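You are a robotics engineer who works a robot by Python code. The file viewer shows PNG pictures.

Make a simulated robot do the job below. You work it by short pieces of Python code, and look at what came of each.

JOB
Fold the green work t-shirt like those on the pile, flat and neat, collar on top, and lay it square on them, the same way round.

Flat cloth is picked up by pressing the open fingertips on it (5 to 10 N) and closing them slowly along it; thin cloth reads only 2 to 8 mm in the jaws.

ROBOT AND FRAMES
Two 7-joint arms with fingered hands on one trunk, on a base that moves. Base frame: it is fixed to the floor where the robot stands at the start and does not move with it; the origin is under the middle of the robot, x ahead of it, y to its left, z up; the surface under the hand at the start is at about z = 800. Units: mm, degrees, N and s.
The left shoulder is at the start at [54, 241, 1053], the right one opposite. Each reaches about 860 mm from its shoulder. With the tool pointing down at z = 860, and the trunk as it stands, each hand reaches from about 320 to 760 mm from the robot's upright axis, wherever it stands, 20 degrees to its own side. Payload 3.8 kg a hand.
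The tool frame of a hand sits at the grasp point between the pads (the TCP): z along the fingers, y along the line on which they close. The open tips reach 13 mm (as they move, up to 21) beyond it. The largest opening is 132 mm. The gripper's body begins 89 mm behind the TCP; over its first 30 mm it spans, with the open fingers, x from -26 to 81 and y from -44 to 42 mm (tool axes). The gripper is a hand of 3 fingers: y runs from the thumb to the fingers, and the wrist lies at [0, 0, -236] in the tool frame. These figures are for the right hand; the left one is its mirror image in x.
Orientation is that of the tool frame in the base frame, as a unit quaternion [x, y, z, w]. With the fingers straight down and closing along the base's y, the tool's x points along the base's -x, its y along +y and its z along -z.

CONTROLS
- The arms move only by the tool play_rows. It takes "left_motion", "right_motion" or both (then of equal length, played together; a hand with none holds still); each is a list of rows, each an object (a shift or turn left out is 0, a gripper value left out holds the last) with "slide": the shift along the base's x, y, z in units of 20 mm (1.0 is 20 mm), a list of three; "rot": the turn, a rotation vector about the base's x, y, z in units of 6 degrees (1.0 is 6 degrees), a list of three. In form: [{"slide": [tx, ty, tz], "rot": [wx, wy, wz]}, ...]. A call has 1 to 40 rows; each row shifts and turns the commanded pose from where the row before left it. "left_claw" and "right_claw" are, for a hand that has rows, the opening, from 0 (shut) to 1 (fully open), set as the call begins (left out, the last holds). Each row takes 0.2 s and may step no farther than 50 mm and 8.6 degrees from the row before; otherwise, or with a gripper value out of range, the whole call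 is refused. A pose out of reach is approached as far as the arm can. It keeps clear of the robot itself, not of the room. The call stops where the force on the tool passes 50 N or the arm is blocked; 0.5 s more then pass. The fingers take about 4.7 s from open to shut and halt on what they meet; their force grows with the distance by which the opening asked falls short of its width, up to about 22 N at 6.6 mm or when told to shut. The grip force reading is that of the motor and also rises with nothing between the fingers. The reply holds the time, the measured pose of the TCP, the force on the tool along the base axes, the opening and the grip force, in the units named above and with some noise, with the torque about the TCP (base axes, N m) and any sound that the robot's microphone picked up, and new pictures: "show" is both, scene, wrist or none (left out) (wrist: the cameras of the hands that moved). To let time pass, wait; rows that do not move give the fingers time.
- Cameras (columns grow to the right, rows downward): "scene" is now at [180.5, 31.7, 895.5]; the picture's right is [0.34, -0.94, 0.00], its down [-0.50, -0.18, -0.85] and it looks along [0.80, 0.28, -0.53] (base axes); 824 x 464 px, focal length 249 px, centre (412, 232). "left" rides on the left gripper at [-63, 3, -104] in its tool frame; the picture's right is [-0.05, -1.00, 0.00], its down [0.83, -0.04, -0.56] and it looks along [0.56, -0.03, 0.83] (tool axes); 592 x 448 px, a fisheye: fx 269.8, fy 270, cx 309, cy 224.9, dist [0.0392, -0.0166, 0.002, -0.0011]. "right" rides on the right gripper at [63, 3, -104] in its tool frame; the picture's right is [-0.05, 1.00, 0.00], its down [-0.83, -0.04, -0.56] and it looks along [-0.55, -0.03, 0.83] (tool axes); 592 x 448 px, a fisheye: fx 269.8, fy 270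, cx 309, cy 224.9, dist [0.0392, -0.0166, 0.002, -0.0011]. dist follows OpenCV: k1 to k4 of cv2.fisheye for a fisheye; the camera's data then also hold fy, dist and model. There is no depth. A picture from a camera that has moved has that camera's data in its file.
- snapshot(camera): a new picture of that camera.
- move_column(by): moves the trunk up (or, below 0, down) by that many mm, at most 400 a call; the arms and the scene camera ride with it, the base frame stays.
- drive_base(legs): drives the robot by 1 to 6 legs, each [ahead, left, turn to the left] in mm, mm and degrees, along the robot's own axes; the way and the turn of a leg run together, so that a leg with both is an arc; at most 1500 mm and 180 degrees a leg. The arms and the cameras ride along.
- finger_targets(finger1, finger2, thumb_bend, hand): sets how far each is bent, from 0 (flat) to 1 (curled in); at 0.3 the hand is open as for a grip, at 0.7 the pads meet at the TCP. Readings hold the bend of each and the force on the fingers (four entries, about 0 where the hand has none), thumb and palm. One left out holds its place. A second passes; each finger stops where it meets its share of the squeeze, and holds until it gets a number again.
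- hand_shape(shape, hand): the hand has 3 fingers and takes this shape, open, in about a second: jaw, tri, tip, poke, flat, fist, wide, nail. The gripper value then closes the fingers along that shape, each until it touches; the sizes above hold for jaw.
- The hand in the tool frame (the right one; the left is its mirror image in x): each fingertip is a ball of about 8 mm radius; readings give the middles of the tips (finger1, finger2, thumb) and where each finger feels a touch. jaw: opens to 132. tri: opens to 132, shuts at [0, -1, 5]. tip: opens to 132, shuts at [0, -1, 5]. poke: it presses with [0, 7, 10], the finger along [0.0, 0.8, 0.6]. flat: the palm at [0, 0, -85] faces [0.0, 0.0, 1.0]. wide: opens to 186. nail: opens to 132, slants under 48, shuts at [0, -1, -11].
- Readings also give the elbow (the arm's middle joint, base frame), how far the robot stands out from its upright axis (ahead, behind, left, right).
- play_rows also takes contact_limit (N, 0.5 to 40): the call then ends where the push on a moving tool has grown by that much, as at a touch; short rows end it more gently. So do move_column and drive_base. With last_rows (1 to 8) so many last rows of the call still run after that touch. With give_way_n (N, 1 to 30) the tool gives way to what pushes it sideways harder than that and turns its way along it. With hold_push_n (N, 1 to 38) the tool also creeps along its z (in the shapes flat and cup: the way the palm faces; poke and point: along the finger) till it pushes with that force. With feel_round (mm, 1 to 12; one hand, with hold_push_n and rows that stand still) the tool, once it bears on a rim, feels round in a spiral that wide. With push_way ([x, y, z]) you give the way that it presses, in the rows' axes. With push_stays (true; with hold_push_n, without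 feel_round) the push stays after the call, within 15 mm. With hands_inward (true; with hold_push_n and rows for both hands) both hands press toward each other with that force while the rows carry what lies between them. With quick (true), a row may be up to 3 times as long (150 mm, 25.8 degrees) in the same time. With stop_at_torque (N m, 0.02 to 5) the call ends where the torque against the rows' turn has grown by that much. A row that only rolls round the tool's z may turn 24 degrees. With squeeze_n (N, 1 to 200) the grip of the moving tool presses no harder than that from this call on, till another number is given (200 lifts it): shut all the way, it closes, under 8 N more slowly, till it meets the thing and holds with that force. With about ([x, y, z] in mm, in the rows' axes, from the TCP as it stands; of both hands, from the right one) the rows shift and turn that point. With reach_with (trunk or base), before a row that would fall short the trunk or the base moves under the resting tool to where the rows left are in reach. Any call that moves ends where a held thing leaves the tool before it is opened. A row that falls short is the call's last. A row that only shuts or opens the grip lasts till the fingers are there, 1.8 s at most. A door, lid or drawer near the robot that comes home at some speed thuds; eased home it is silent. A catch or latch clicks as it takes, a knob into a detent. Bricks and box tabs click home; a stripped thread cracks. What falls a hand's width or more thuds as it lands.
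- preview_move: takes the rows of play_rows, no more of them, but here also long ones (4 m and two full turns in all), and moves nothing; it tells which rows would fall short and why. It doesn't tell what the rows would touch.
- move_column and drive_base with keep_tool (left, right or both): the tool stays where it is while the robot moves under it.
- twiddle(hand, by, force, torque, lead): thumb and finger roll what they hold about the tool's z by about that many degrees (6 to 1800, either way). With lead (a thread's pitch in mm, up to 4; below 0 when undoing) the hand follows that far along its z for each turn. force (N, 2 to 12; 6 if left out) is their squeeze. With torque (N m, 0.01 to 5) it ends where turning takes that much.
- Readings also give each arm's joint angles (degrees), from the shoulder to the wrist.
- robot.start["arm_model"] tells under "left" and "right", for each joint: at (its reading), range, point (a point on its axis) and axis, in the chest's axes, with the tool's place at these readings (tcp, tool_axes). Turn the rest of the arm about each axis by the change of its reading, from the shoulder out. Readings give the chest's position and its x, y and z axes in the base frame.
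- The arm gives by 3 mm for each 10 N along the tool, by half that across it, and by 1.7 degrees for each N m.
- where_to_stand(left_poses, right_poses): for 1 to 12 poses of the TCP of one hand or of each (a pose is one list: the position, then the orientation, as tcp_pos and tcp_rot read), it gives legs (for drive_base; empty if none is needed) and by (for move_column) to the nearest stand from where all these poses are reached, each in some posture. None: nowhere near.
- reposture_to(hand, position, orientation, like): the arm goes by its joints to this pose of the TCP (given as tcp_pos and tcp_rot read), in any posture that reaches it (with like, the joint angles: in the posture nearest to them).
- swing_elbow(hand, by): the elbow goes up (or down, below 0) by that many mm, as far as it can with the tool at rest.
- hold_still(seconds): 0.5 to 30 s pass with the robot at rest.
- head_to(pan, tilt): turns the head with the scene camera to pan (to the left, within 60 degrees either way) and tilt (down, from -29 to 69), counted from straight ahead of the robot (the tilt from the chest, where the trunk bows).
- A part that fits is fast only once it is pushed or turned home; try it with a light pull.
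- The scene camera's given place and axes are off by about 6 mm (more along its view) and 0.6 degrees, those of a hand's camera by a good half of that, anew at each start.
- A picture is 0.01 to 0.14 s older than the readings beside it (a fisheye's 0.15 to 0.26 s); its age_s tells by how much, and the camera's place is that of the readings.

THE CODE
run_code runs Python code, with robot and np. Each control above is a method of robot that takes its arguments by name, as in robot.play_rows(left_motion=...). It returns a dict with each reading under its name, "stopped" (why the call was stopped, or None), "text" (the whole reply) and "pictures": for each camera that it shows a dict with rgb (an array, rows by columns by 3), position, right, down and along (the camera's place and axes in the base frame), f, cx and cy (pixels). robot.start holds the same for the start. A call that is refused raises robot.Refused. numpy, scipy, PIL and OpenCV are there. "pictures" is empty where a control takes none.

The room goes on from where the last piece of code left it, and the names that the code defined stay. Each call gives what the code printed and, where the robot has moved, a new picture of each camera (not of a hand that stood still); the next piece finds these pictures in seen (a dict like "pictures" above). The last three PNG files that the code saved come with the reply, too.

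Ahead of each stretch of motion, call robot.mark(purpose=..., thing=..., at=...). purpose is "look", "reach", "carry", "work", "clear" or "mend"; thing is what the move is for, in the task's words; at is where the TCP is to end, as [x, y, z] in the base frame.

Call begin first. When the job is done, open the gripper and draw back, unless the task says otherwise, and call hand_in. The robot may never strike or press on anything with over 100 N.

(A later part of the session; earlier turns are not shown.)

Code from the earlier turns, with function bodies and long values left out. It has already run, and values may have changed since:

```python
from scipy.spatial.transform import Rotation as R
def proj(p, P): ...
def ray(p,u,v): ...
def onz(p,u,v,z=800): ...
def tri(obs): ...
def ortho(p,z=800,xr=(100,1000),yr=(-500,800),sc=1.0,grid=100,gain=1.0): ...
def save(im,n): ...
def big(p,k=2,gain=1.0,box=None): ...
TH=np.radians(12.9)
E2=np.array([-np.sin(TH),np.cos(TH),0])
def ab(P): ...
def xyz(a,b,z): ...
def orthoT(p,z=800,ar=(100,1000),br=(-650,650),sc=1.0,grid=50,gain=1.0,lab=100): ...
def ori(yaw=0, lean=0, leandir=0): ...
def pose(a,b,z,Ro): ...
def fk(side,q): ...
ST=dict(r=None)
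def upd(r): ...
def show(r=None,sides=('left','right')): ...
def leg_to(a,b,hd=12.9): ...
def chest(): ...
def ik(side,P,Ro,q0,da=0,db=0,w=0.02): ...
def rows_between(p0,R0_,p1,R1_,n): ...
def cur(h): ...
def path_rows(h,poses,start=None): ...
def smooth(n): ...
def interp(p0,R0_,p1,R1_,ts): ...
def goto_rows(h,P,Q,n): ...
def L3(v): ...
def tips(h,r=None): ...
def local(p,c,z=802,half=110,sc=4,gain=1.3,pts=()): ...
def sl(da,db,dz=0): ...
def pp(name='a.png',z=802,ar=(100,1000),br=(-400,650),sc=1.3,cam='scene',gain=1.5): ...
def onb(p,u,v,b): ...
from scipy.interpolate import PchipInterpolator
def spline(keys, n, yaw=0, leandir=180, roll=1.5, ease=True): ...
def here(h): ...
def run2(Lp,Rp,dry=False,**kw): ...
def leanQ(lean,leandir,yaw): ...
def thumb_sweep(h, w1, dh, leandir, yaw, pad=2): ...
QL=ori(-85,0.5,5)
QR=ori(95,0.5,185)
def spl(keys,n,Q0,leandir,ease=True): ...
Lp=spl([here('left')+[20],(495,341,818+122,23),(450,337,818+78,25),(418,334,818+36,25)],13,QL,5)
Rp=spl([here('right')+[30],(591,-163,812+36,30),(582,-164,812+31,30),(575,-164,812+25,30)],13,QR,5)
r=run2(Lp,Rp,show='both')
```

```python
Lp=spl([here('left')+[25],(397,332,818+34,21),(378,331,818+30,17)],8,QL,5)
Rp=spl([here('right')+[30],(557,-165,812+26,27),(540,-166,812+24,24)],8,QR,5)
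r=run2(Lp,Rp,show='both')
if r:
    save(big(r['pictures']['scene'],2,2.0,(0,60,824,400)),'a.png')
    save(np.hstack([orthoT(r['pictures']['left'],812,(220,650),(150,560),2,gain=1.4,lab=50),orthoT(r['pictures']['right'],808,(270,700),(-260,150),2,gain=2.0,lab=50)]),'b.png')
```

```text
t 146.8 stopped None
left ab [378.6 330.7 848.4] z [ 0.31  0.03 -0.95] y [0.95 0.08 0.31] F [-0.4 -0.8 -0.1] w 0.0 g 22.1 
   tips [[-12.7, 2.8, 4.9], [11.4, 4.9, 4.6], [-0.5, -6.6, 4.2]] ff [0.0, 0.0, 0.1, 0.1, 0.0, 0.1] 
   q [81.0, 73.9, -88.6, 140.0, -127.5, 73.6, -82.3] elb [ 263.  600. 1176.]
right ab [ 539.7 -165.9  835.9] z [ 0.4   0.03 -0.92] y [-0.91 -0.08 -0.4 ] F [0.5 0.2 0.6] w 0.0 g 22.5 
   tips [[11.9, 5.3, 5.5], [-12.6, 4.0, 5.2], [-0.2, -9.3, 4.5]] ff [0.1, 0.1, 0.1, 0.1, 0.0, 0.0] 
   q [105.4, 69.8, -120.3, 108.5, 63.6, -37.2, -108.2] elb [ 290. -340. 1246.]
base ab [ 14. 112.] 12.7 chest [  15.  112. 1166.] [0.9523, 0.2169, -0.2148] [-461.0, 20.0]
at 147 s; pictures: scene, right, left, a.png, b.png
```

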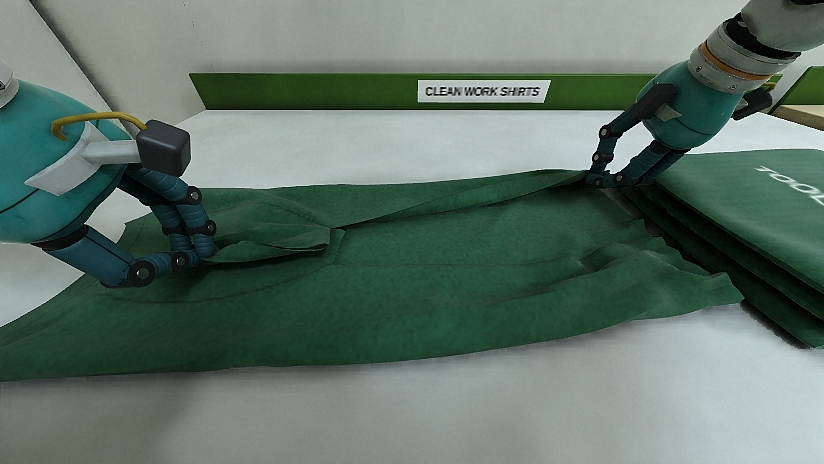

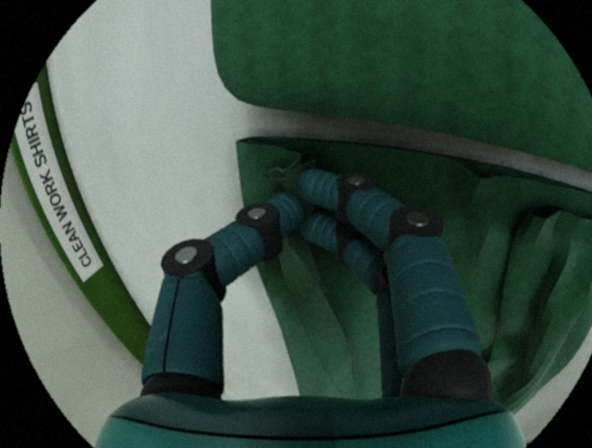

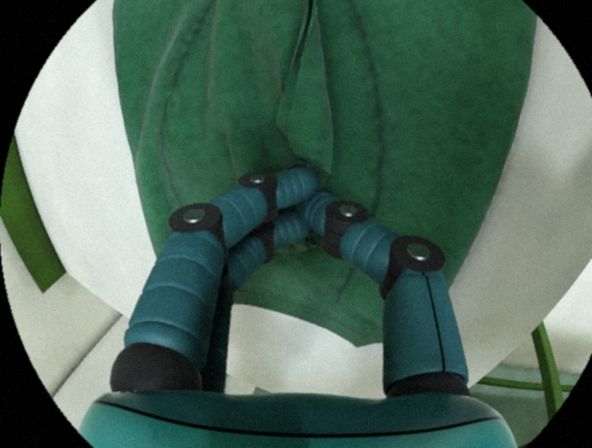

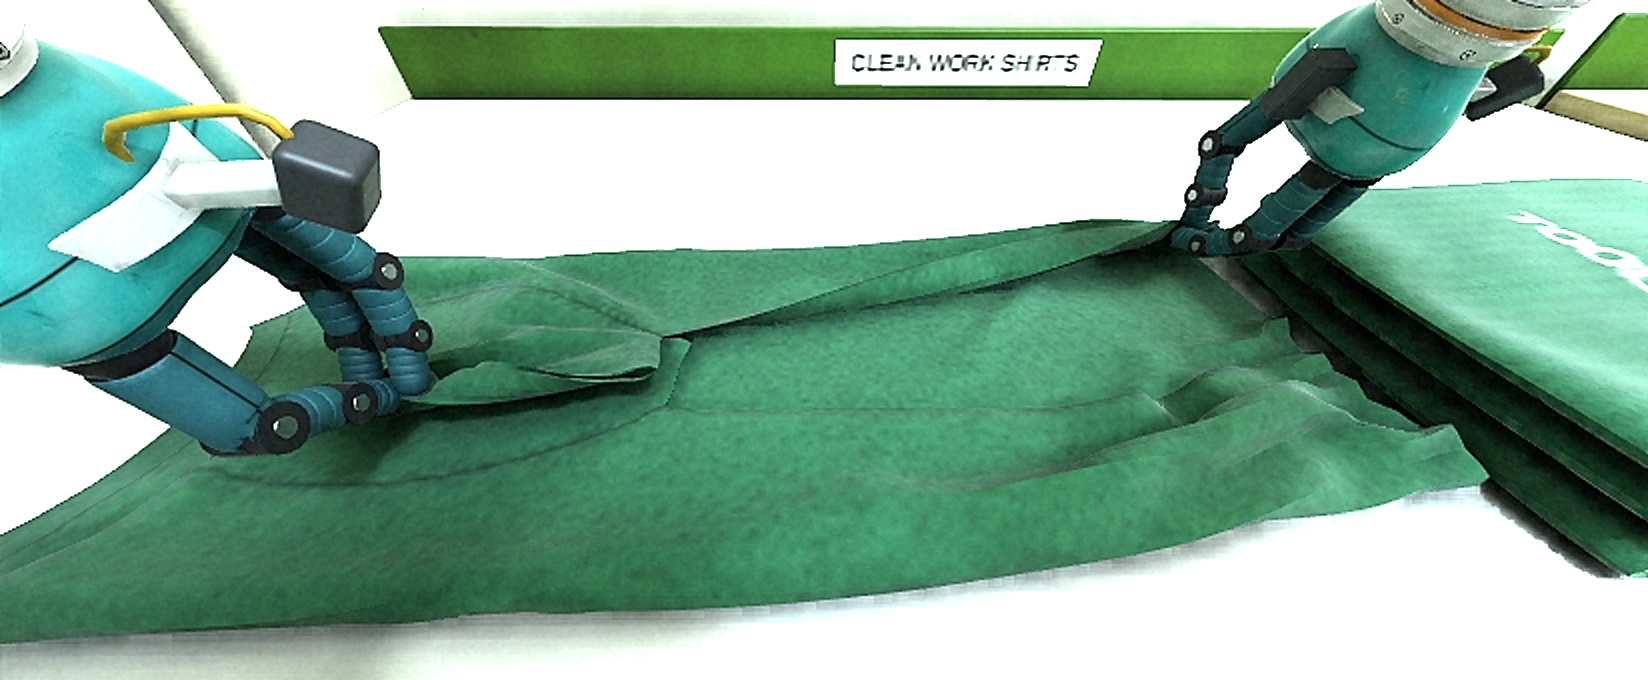

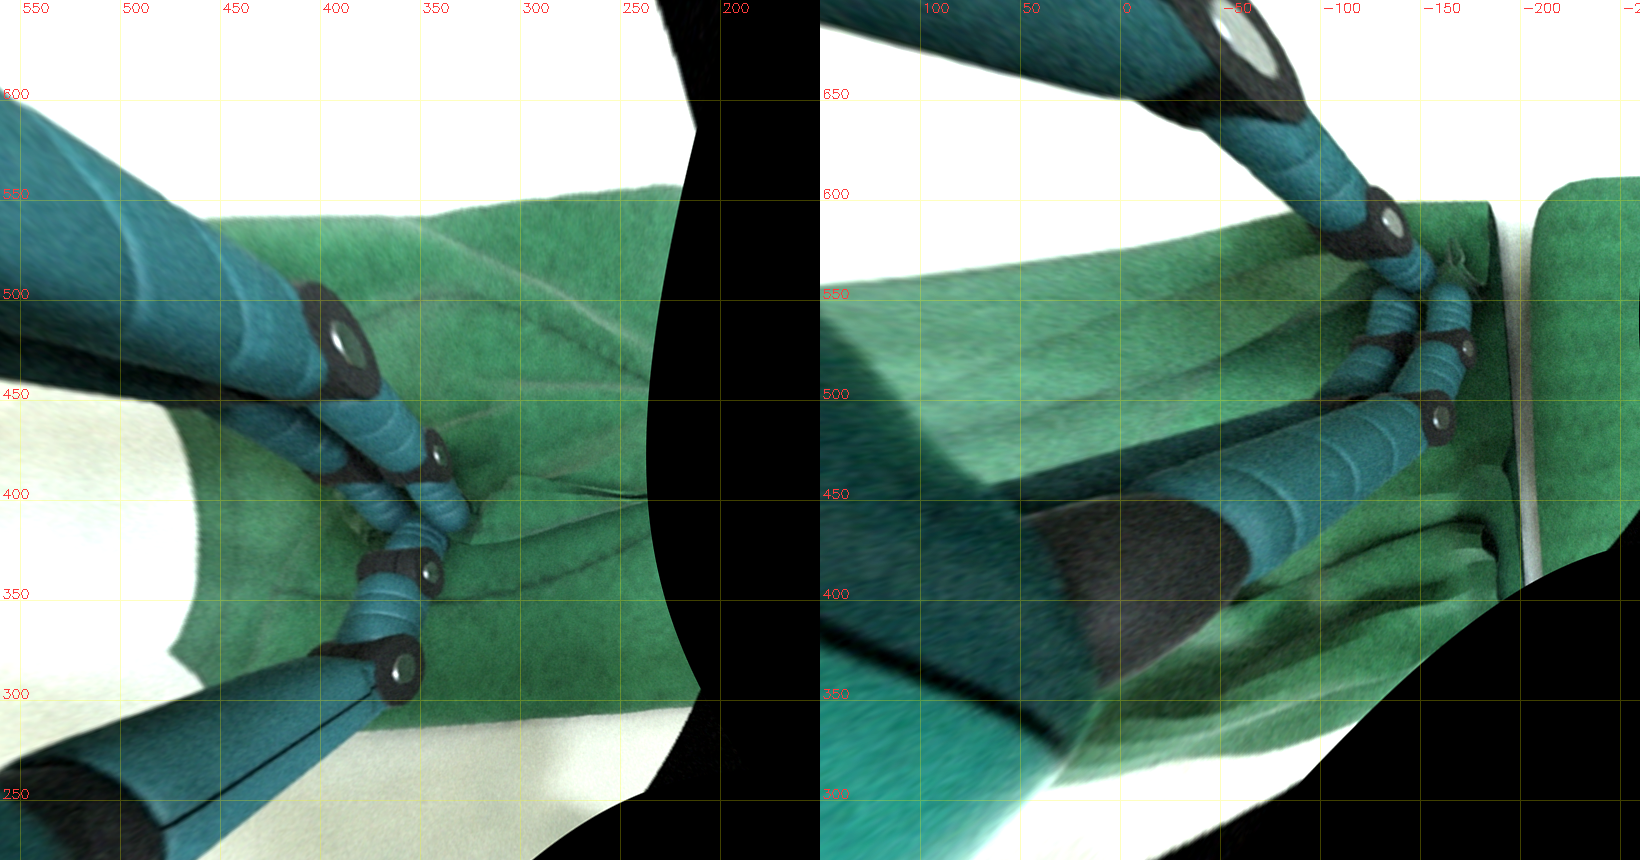

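```python
def rotl(lean,leandir):
    d=np.radians(leandir)+TH; ax=np.array([np.sin(d),-np.cos(d),0]); return R.from_rotvec(ax*np.radians(lean))
def tip_path(keys,n,Q0,leandir,sign,w0,w1):
    # keys (a,b,z,lean) of the trailing tip's middle; sign +1 fingers, -1 thumb; opening runs w0->w1 at 28 mm/s
    out=[]
    for k,(P,Q) in enumerate(spl(keys,n,Q0,leandir,ease=False)):
        w=min(w1,w0+5.6*(k+1))
        out.append((P-Q.apply([0,sign*(w/2+8.3),5.0 if sign>0 else 4.0]),Q))
    return out
TL=tips('left');TR=tips('right')
fl=ab((TL[0]+TL[1])/2); fr=ab(TR[2]);print(fl,fr)
robot.mark(purpose='work',thing='far sleeve and hem corner, stroked flat',at=L3(xyz(300,325,834)))
Lp=tip_path([list(fl)+[17],(fl[0]+10,331,843,4),(fl[0]+20,331,836,-8)],10,QL,5,1,0,45)
Rp=tip_path([list(fr)+[24],(fr[0]+7,-165,832,8),(fr[0]+14,-165,826,-8)],10,QR,5,-1,0,45)
r=run2(Lp,Rp,left_claw=45/132,right_claw=45/132,show='both')
if r:
    save(big(r['pictures']['scene'],2,2.0,(0,60,824,400)),'a.png')
    save(np.hstack([big(r['pictures']['left'],3,1.5,(160,60,450,330)),big(r['pictures']['right'],3,2.2,(170,60,450,330))]),'c.png')
```

```text
[383.75487173 330.5388032  845.06893697] [ 549.9554778  -164.76822263  835.47161434]
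t 149.3 stopped None
left ab [373.7 328.2 845.3] z [-0.14 -0.01 -0.99] y [ 0.99  0.09 -0.14] F [ 0.7  0.3 -0.2] w 45.2 g 0.0 
   tips [[-12.4, 30.1, 5.3], [11.5, 30.6, 4.6], [-0.7, -32.1, 3.9]] ff [0.1, 0.0, 0.0, 0.0, 0.0, 0.0] 
   q [86.0, 70.4, -87.7, 120.4, -89.8, 72.0, -107.4] elb [ 283.  584. 1185.]
right ab [ 534.3 -168.1  834.2] z [-0.14 -0.01 -0.99] y [-0.99 -0.08  0.14] F [ 0.4 -0.3  0.7] w 45.2 g 0.1 
   tips [[12.2, 29.7, 5.7], [-12.6, 29.7, 5.4], [-0.6, -32.6, 3.5]] ff [0.0, 0.1, 0.1, 0.0, 0.0, 0.2] 
   q [103.5, 55.6, -115.4, 76.9, 116.7, -63.8, -154.1] elb [ 339. -280. 1223.]
base ab [ 14. 112.] 12.7 chest [  16.  112. 1166.] [0.9521, 0.2168, -0.2158] [-461.0, 20.0]
at 149 s; pictures: scene, right, left, a.png, c.png
```

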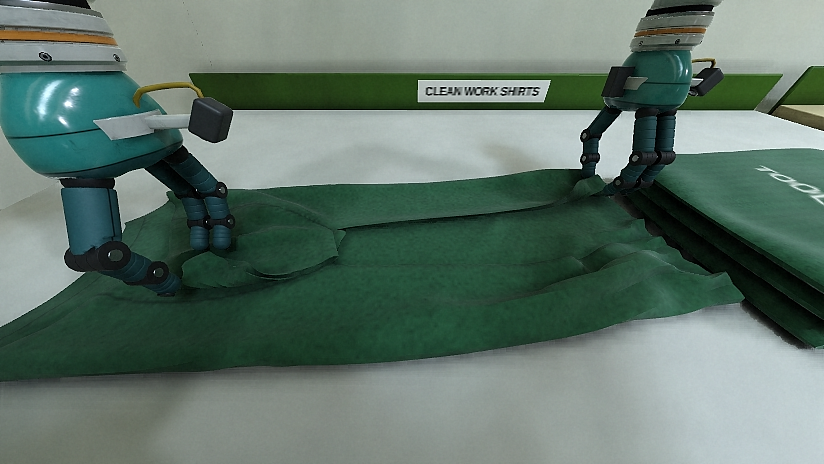

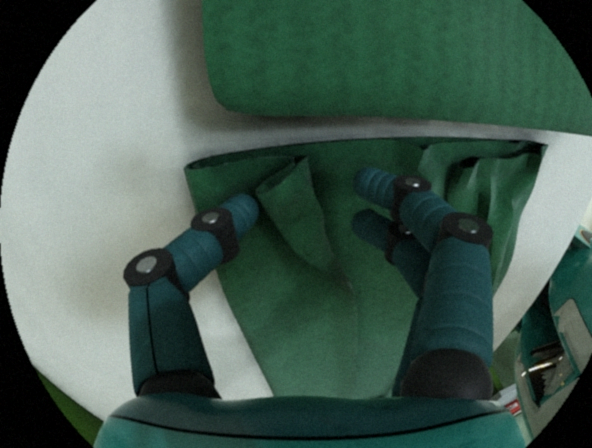

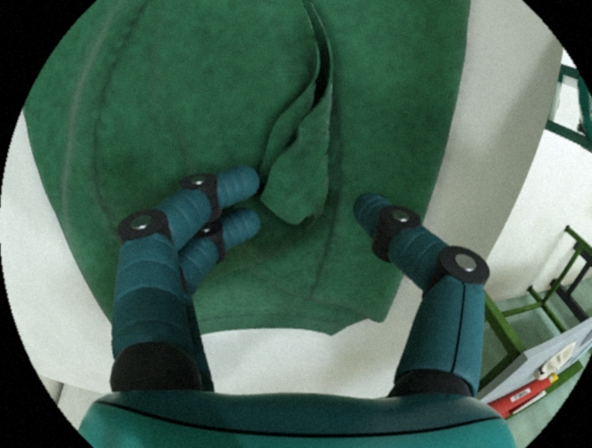

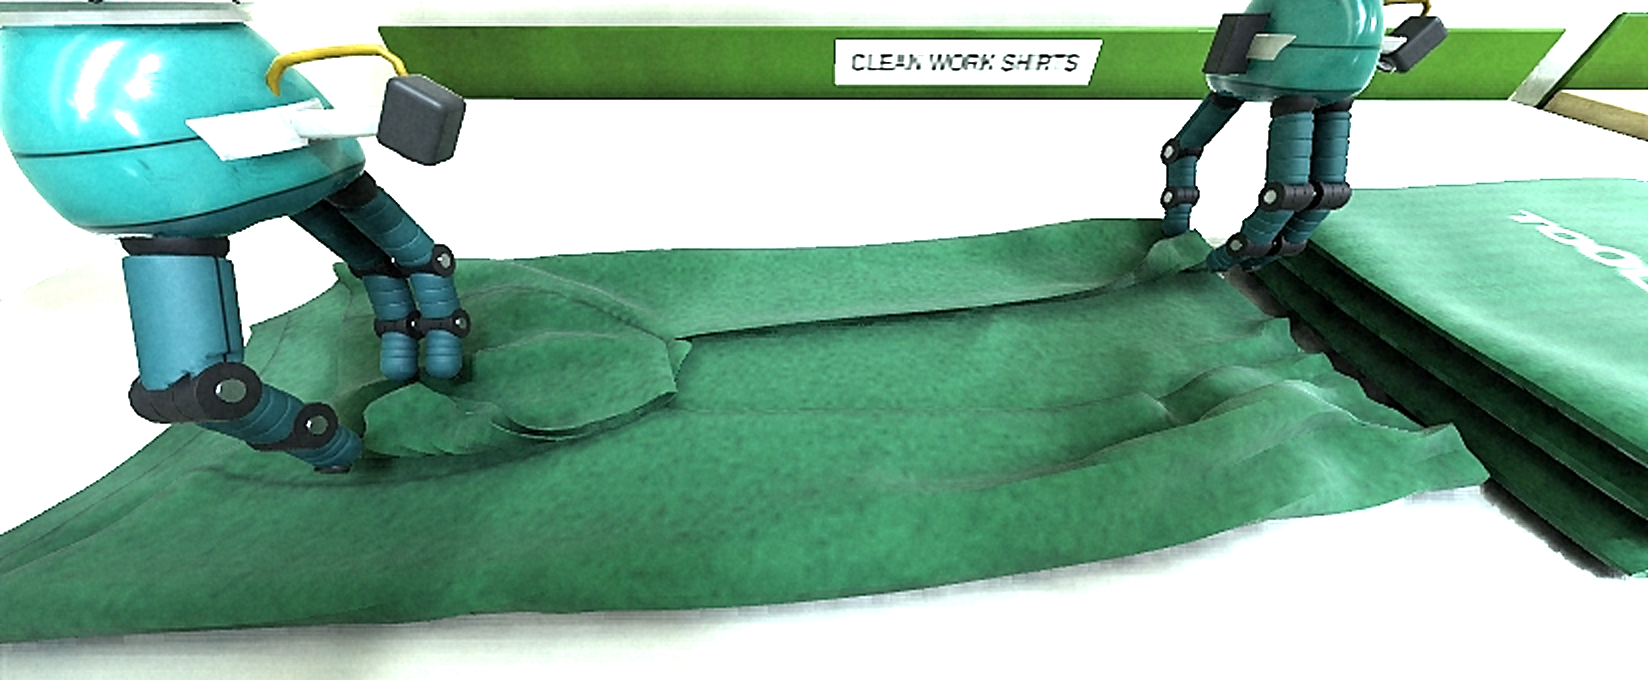

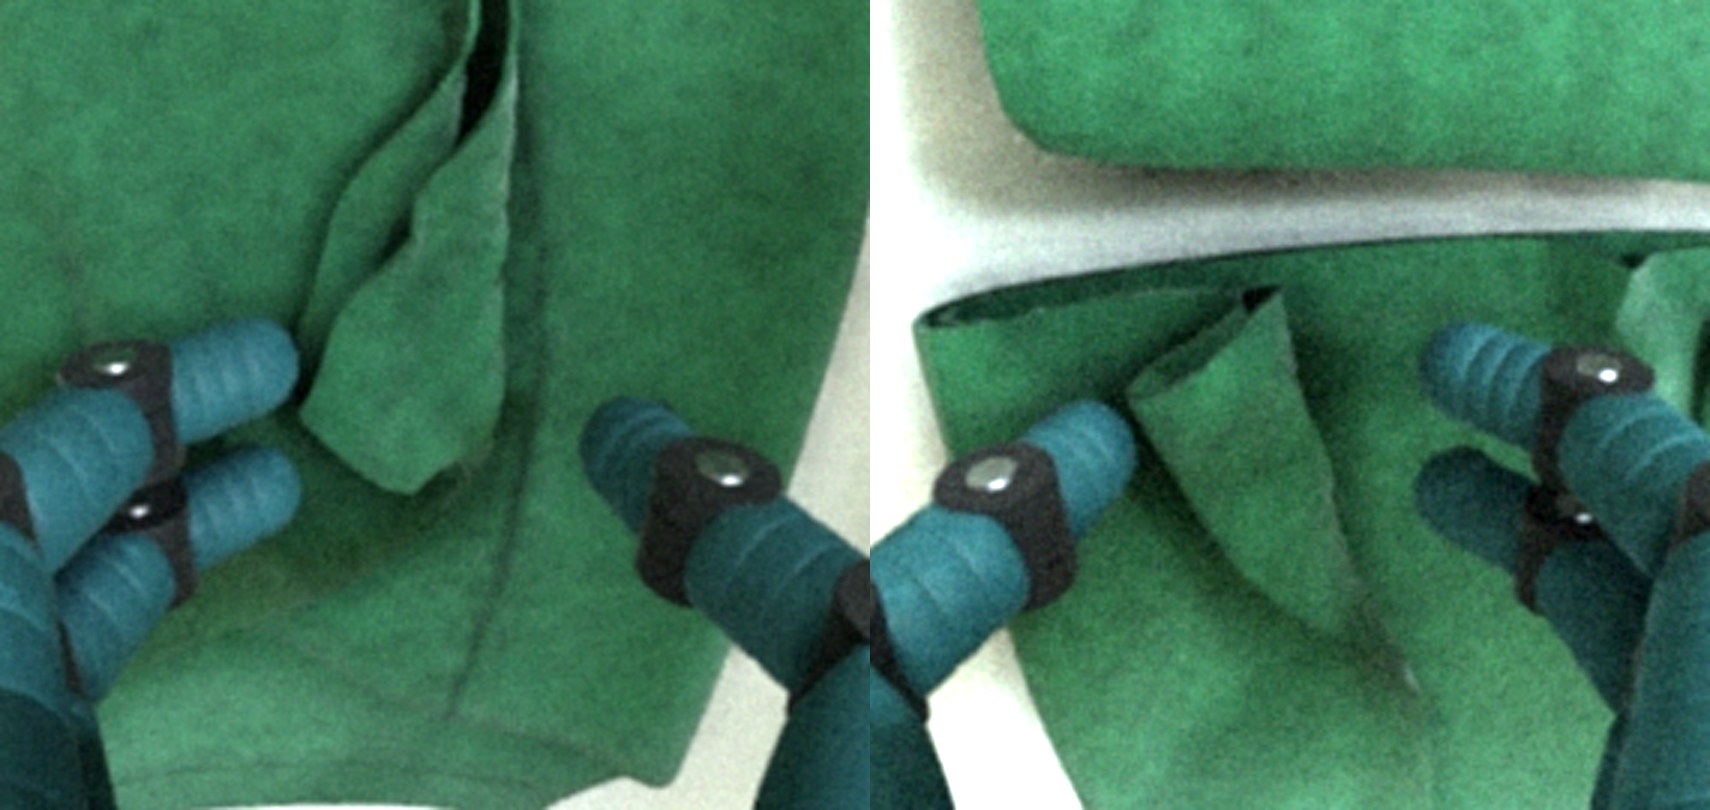

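```python
pl=here('left');pr=here('right')
Lp=spl([pl+[-8],(pl[0]-8,pl[1]-4,pl[2]-6,-8),(pl[0]-36,pl[1]-8,pl[2]-7,-8)],8,QL,5,ease=False)
Rp=spl([pr+[-8],(pr[0]-8,pr[1]-1,pr[2]-5,-8),(pr[0]-34,pr[1]-3,pr[2]-6,-8)],8,QR,5,ease=False)
r=run2(Lp,Rp,show='both')
if r:
    save(big(r['pictures']['scene'],2,2.0,(0,60,824,400)),'a.png')
    save(np.hstack([big(r['pictures']['left'],3,1.5,(160,60,450,330)),big(r['pictures']['right'],3,2.2,(170,60,450,330))]),'c.png')
```

```text
t 151.2 stopped None
left ab [338.  321.  838.5] z [-0.12 -0.01 -0.99] y [ 0.99  0.09 -0.12] F [0.7 0.2 0. ] w 45.2 g 0.1 
   tips [[-12.4, 30.1, 5.3], [11.5, 30.6, 4.6], [-0.7, -32.1, 3.9]] ff [0.1, 0.1, 0.0, 0.0, 0.0, 0.0] 
   q [84.3, 71.3, -88.3, 127.9, -94.6, 71.0, -100.2] elb [ 277.  588. 1180.]
right ab [ 499.7 -170.4  829. ] z [-0.15 -0.01 -0.99] y [-0.98 -0.09  0.15] F [ 0.4 -0.3  0.5] w 45.2 g 0.0 
   tips [[12.2, 29.7, 5.7], [-12.6, 29.7, 5.4], [-0.6, -32.6, 3.5]] ff [0.0, 0.0, 0.1, 0.0, 0.0, 0.0] 
   q [104.1, 59.9, -116.4, 86.5, 113.1, -61.1, -149.3] elb [ 326. -299. 1231.]
base ab [ 14. 112.] 12.7 chest [  15.  112. 1166.] [0.9521, 0.2169, -0.2155] [-461.0, 20.0]
at 151 s; pictures: scene, right, left, a.png, c.png
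```

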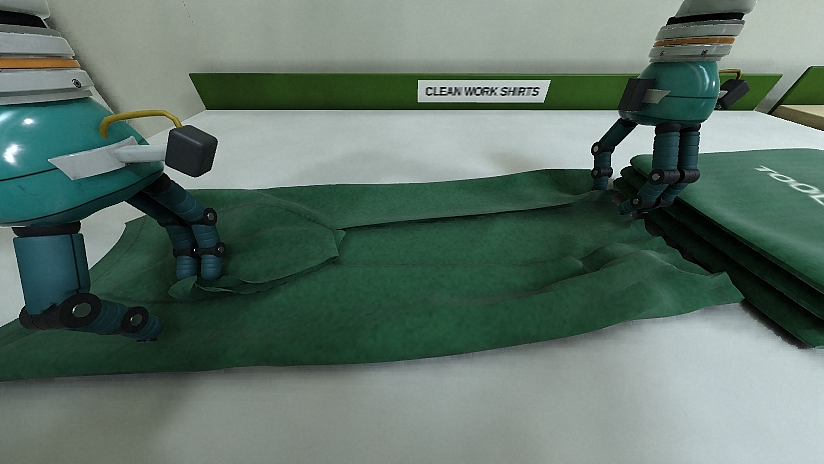

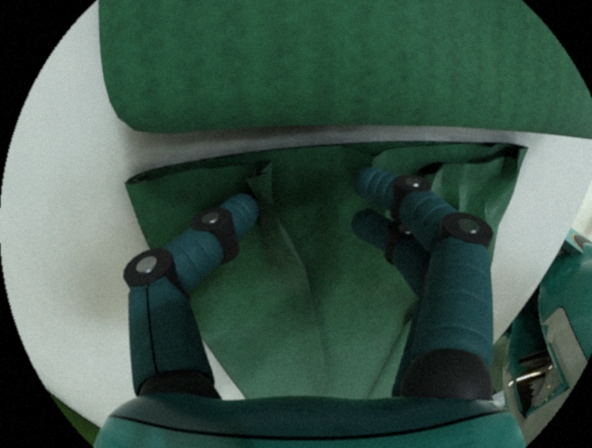

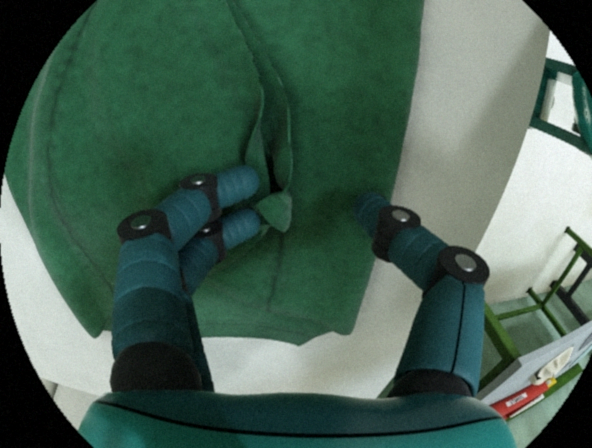

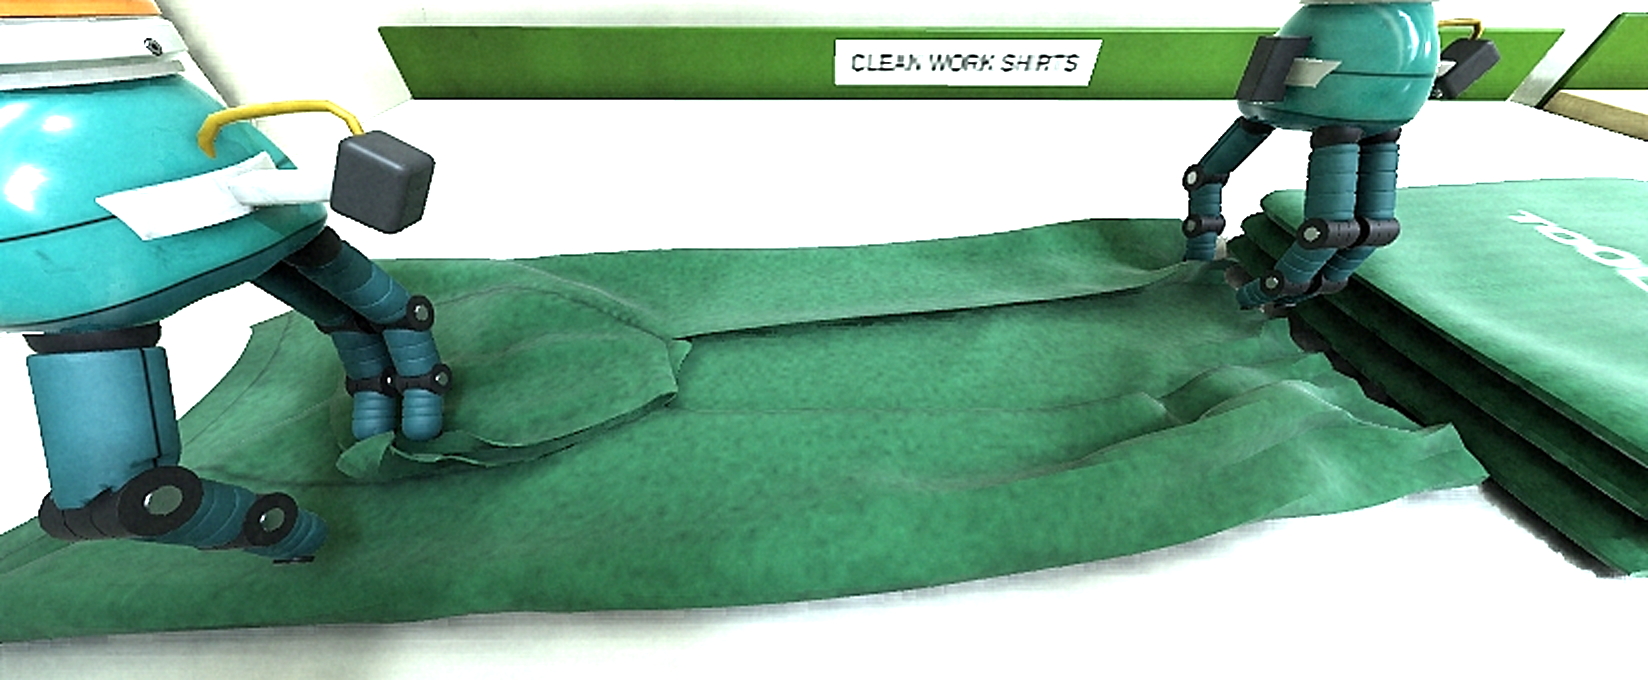

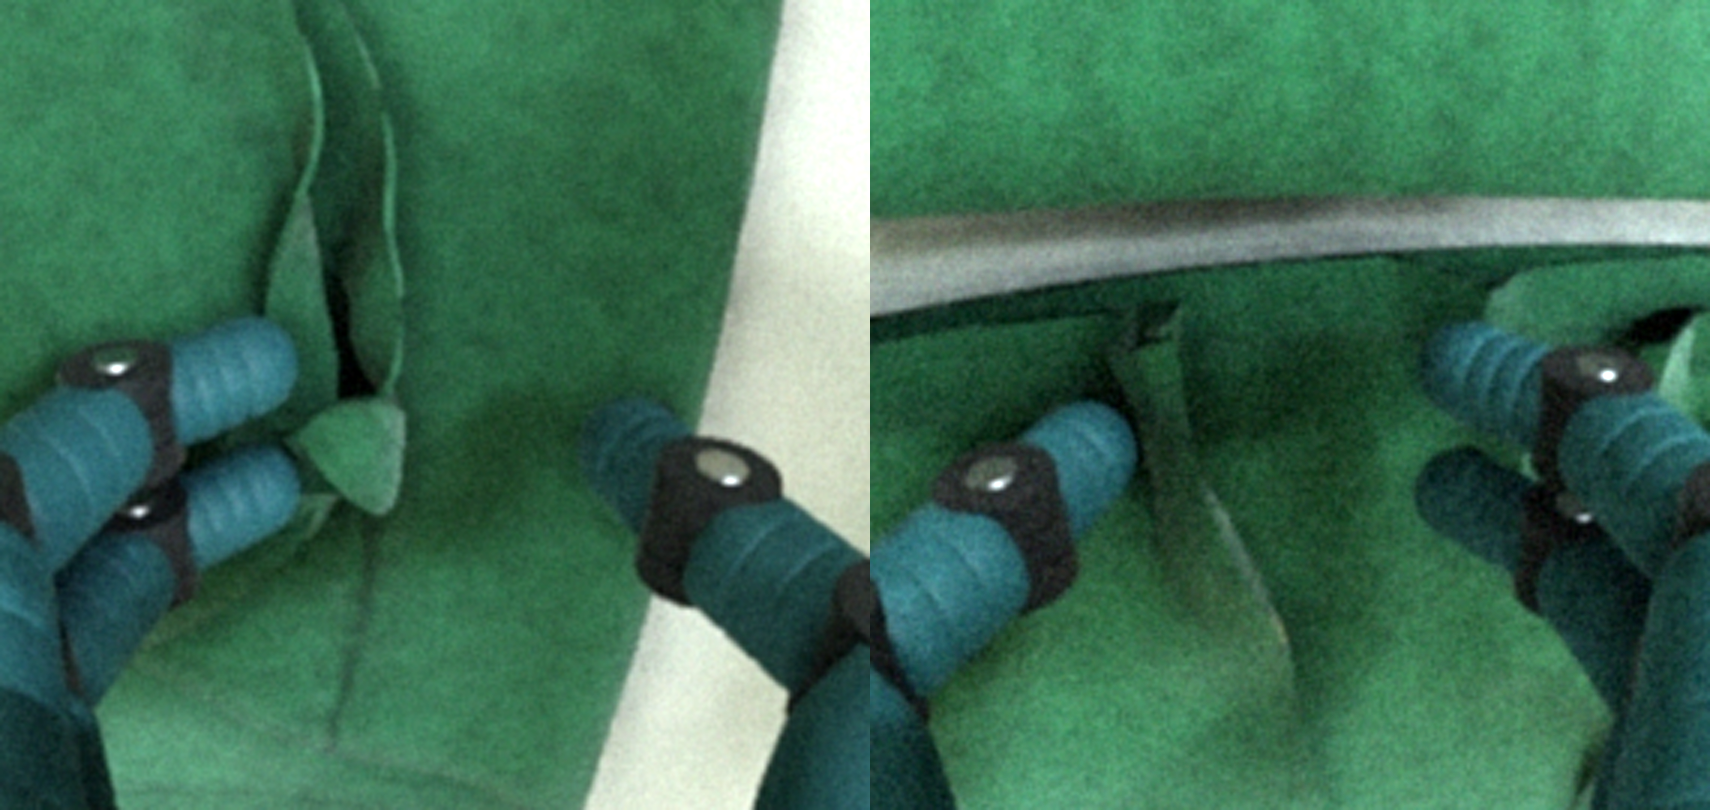

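```python
pl=here('left');pr=here('right')
Lp=spl([pl+[-8],(pl[0]-24,pl[1]-2,pl[2]-1.5,-9),(pl[0]-48,pl[1]-4,pl[2]-1.5,-10),(pl[0]-52,pl[1]+10,pl[2]+25,-10),(pl[0]-40,pl[1]+40,pl[2]+70,-10)],18,QL,5,ease=False)
Rp=spl([pr+[-8],(pr[0]-17,pr[1]-1,pr[2]-1,-11),(pr[0]-35,pr[1]-2,pr[2]+0,-13),(pr[0]-40,pr[1]+4,pr[2]+30,-10),(pr[0]-30,pr[1]+50,pr[2]+80,-5)],18,QR,5,ease=False)
r=run2(Lp,Rp,show='both')
if r:
    save(big(r['pictures']['scene'],2,2.0,(0,60,824,400)),'a.png')
    pp('b.png',z=808,ar=(200,750),br=(-300,600),sc=1.5,cam=r['pictures']['scene'])
    save(orthoT(r['pictures']['left'],812,(200,650),(250,600),2.4,gain=1.4,lab=50),'c.png')
```

```text
t 155.4 stopped None
left ab [298.1 360.8 908.7] z [-0.17 -0.01 -0.99] y [ 0.98  0.08 -0.17] F [ 0.4  0.3 -0.3] w 45.6 g 0.1 
   tips [[-12.4, 30.1, 5.3], [11.5, 30.6, 4.6], [-0.7, -32.1, 3.9]] ff [0.1, 0.0, 0.0, 0.0, 0.1, 0.0] 
   q [89.2, 85.9, -84.2, 137.7, -82.7, 75.8, -106.1] elb [ 220.  626. 1229.]
right ab [ 470.1 -121.3  908.8] z [-0.09 -0.   -1.  ] y [-0.99 -0.08  0.09] F [ 0.2 -0.3  0.5] w 45.2 g 0.0 
   tips [[12.2, 29.7, 5.7], [-12.6, 29.7, 5.4], [-0.6, -32.6, 3.5]] ff [0.1, 0.0, 0.0, 0.1, 0.1, 0.0] 
   q [117.0, 64.5, -117.1, 102.5, 112.3, -62.6, -136.2] elb [ 306. -303. 1290.]
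base ab [ 14. 112.] 12.7 chest [  16.  112. 1166.] [0.9514, 0.2167, -0.2188] [-461.0, 20.0]
at 155 s; pictures: scene, right, left, a.png, b.png, c.png
```

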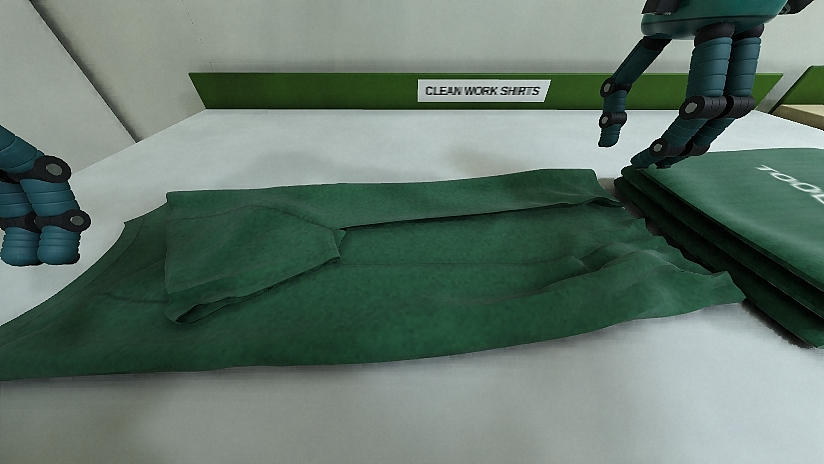

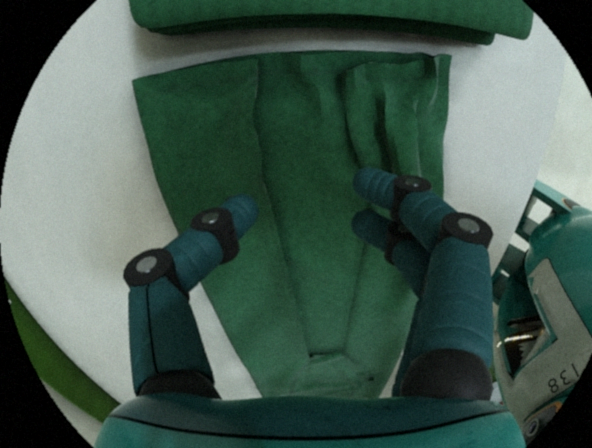

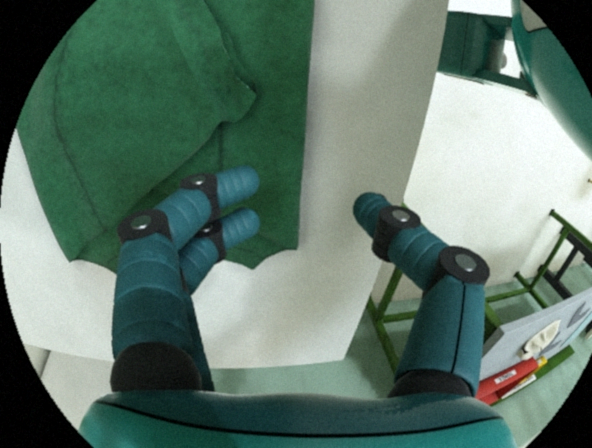

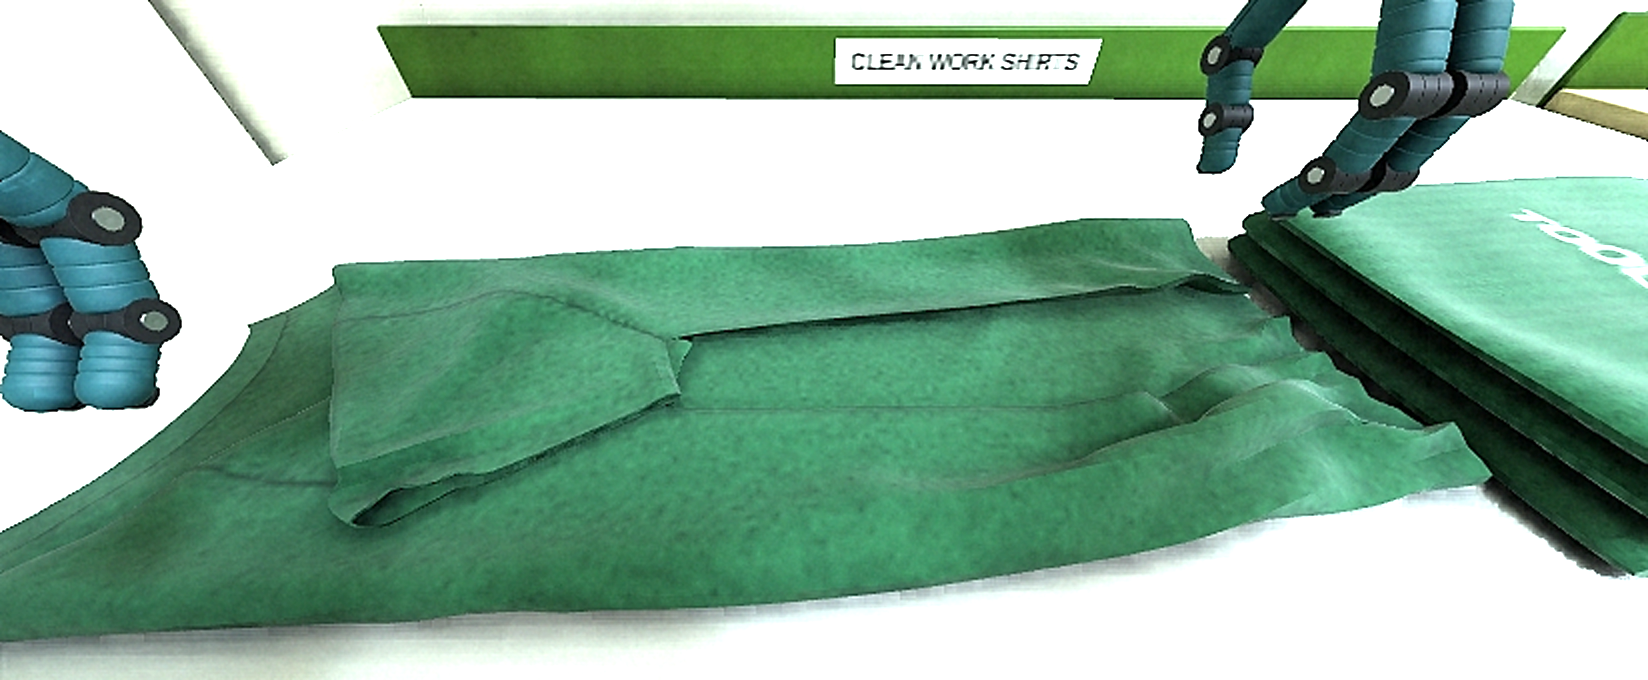

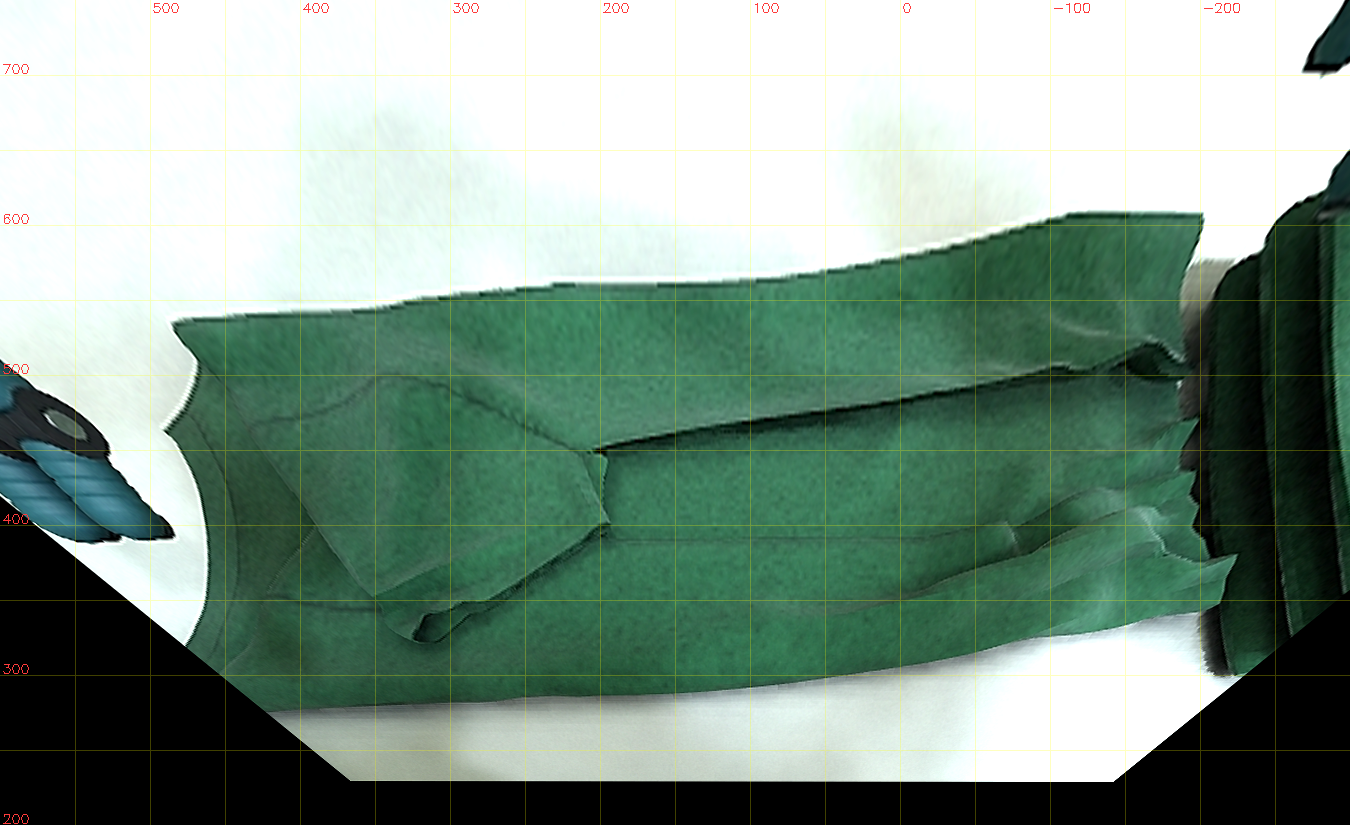

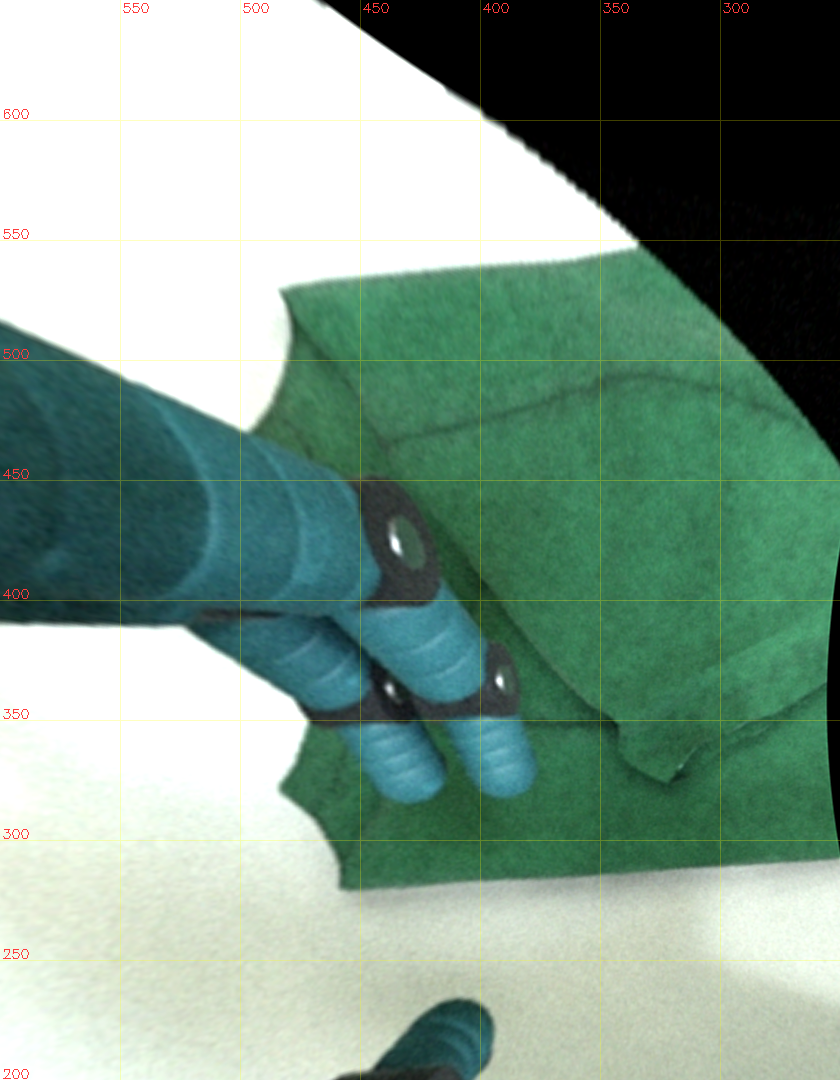

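```python
BX=ab(list(ST['r']['robot x, y, heading'][:2])+[0]);print(BX)
Q6=ori(6,1.0,96)
import re
def test(near,da,seq,sep=205,lean=0):
    far='left' if near=='right' else 'right'
    out={}
    for h in (near,far):
        ps=[]
        for db,z in seq:
            a=BX[0]+da+(sep if h==far else 0); b=BX[1]+db+(20 if h==far else 0)
            ps.append((xyz(a,b,z),rotl(lean,90)*Q6))
        p,Ro=cur(h)
        side=1 if h=='left' else -1
        via=(ps[0][0]+E2*side*60+[0,0,60],ps[0][1])
        out[h+'_motion']=path_rows(h,[via]+ps)
    t=robot.preview_move(**out)['text']
    return ' | '.join(l[:170] for l in t.split('\n') if 'fingertips' not in l)
for near in ('right','left'):
  sg=1 if near=='right' else -1
  for da in (290,330):
    for z in (815,940,1060):
        print(near,da,z,'cross:',test(near,da,[(sg*x,z) for x in (0,50,100,150,200,250,300)]))
        print(near,da,z,'open :',test(near,da,[(-sg*x,z) for x in (0,30,60,90,120,150,180)]))
```

```text
[ 13.76375818 112.05538345   0.        ]
right 290 815 cross: every row is in reach
right 290 815 open : every row is in reach
right 290 940 cross: every row is in reach
right 290 940 open : every row is in reach
right 290 1060 cross: every row is in reach
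right 290 1060 open : every row is in reach
right 330 815 cross: right hand would fall short: row 8 (row 8: joint 2 at its end (1 is at the shoulder); short by 11.0 mm and 0.0 degrees; the last pose is in reach with the trunk moved by 
right 330 815 open : left hand would fall short: row 7, 8 (row 7: the arm is stretched; short by 5.0 mm and 0.0 degrees; the last pose is in reach with the trunk moved by -200.0 mm; with reac
right 330 940 cross: every row is in reach
right 330 940 open : left hand would fall short: row 8 (row 8: the arm is stretched; short by 12.0 mm and 0.0 degrees; the last pose is in reach with the trunk moved by -100.0 mm; with reach_
right 330 1060 cross: every row is in reach
right 330 1060 open : left hand would fall short: row 8 (row 8: the arm is stretched; short by 27.0 mm and 0.0 degrees; no clear posture reaches the last pose from here; it does with the base 
left 290 815 cross: left hand would fall short: row 8 (row 8: joint 2 at its end (1 is at the shoulder); short by 10.0 mm and 0.0 degrees; the last pose is in reach with the trunk moved by -
left 290 815 open : right hand would fall short: row 8 (row 8: the arm is stretched; short by 18.0 mm and 0.0 degrees; the last pose is in reach with the trunk moved by -50.0 mm; with reach_
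left 290 940 cross: every row is in reach
left 290 940 open : every row is in reach
left 290 1060 cross: every row is in reach
left 290 1060 open : right hand would fall short: row 8 (row 8: the arm is stretched; short by 11.0 mm and 0.0 degrees; the last pose is in reach with the trunk moved by -50.0 mm; with reach_
left 330 815 cross: left hand would fall short: row 8 (row 8: joint 2 at its end (1 is at the shoulder); short by 18.0 mm and 0.0 degrees; the last pose is in reach with the trunk moved by -
left 330 815 open : right hand would fall short: row 6, 7, 8 (row 6: the arm is stretched; short by 7.0 mm and 0.0 degrees; the last pose is in reach with the trunk moved by -100.0 mm; with 
left 330 940 cross: every row is in reach
left 330 940 open : right hand would fall short: row 7, 8 (row 7: the arm is stretched; short by 14.0 mm and 0.0 degrees; the last pose is in reach with the trunk moved by -100.0 mm; with re
left 330 1060 cross: every row is in reach
left 330 1060 open : right hand would fall short: row 7, 8 (row 7: the arm is stretched; short by 29.0 mm and 0.0 degrees; no clear posture reaches the last pose from here; it does with the b
at 155 s; pictures: scene
```

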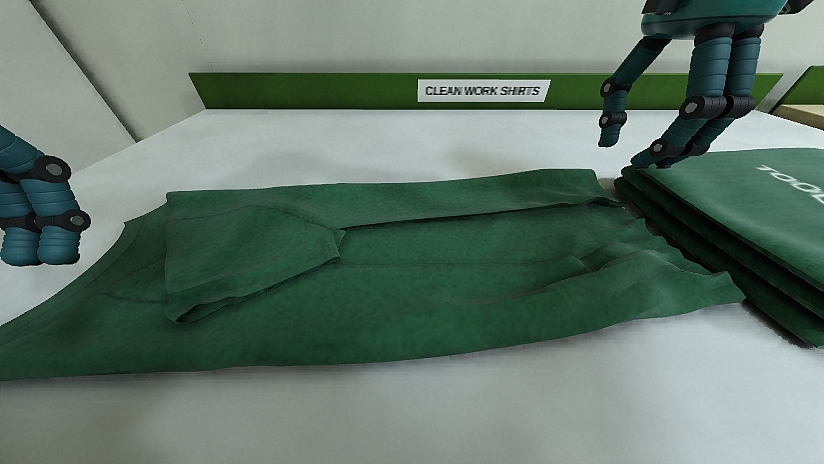

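```python
TH=np.radians(18.4)
E1=np.array([np.cos(TH),np.sin(TH),0]);E2=np.array([-np.sin(TH),np.cos(TH),0])
robot.mark(purpose='reach',thing='shoulders of the t-shirt',at=L3(xyz(347,398,850)))
r=upd(robot.drive_base(legs=[leg_to(50,275,18.4)]));show()
QS=ori(0,1.0,90)
pl,Rl=cur('left');pr,Rr_=cur('right')
n=24
tl=np.r_[smooth(17),np.ones(7)]; tz=smooth(n)
Lp=[(np.r_[P[:2],pl[2]+(852-pl[2])*t**2],Q) for (P,Q),t in zip(interp(pl,Rl,xyz(550,398,852),QS,tl),tz)]
Rp=[(np.r_[P[:2],pr[2]+(850-pr[2])*t**2],Q) for (P,Q),t in zip(interp(pr,Rr_,xyz(346,398,850),QS,tz),tz)]
r=run2(Lp,Rp,left_claw=42/132,right_claw=42/132,show='both')
if r: save(np.hstack([local(r['pictures']['left'],(540,400),z=812,half=85,sc=5,pts=[ab(t) for t in tips('left')]),local(r['pictures']['right'],(360,400),z=804,half=85,sc=5,gain=1.8,pts=[ab(t) for t in tips('right')])]),'a.png')
```

```text
t 157.6 stopped None
left ab [332.8 524.4 908.4] z [-0.17 -0.01 -0.99] y [ 0.98  0.09 -0.17] F [ 0.2  0.3 -0.1] w 45.6 g 0.1 
   tips [[-12.4, 30.1, 5.3], [11.5, 30.6, 4.6], [-0.7, -32.1, 3.9]] ff [0.1, 0.0, 0.1, 0.0, 0.0, 0.0] 
   q [89.2, 85.8, -84.2, 137.6, -82.8, 75.7, -106.0] elb [ 254.  789. 1228.]
right ab [507.8  43.2 908.4] z [-0.09 -0.   -1.  ] y [-0.99 -0.09  0.09] F [ 0.4 -0.1  0.6] w 45.2 g 0.0 
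   tips [[12.2, 29.7, 5.7], [-12.6, 29.7, 5.4], [-0.6, -32.6, 3.5]] ff [0.1, 0.0, 0.0, 0.0, 0.1, 0.0] 
   q [116.9, 64.5, -117.1, 102.4, 112.3, -62.6, -136.2] elb [ 345. -139. 1290.]
base ab [ 51. 276.] 18.7 chest [  53.  274. 1166.] [0.9244, 0.3123, -0.2188] [-461.0, 21.0]
t 163.0 stopped None
left ab [549.6 399.3 851.2] z [-0.    0.02 -1.  ] y [0.   1.   0.02] F [-0.2  0.3  0. ] w 42.6 g 0.1 
   tips [[-11.4, 29.1, 4.9], [11.7, 28.3, 5.3], [0.5, -30.0, 4.1]] ff [0.0, 0.0, 0.0, 0.0, 0.0, 0.1] 
   q [93.6, 47.0, -87.0, 90.7, -90.5, 74.8, -27.0] elb [ 394.  636. 1171.]
right ab [345.1 398.5 850.2] z [-0.    0.02 -1.  ] y [0.   1.   0.02] F [ 0.3 -0.3  0.6] w 41.8 g 0.1 
   tips [[12.2, 29.1, 5.7], [-11.9, 29.0, 5.2], [0.2, -29.3, 3.9]] ff [0.1, 0.0, 0.1, 0.1, 0.1, 0.0] 
   q [134.5, 5.3, -116.6, 99.9, 118.2, -38.2, 10.4] elb [ 356.  193. 1308.]
base ab [ 51. 276.] 18.7 chest [  52.  275. 1166.] [0.9247, 0.3124, -0.2177] [-461.0, 21.0]
at 163 s; pictures: scene, right, left, a.png
```

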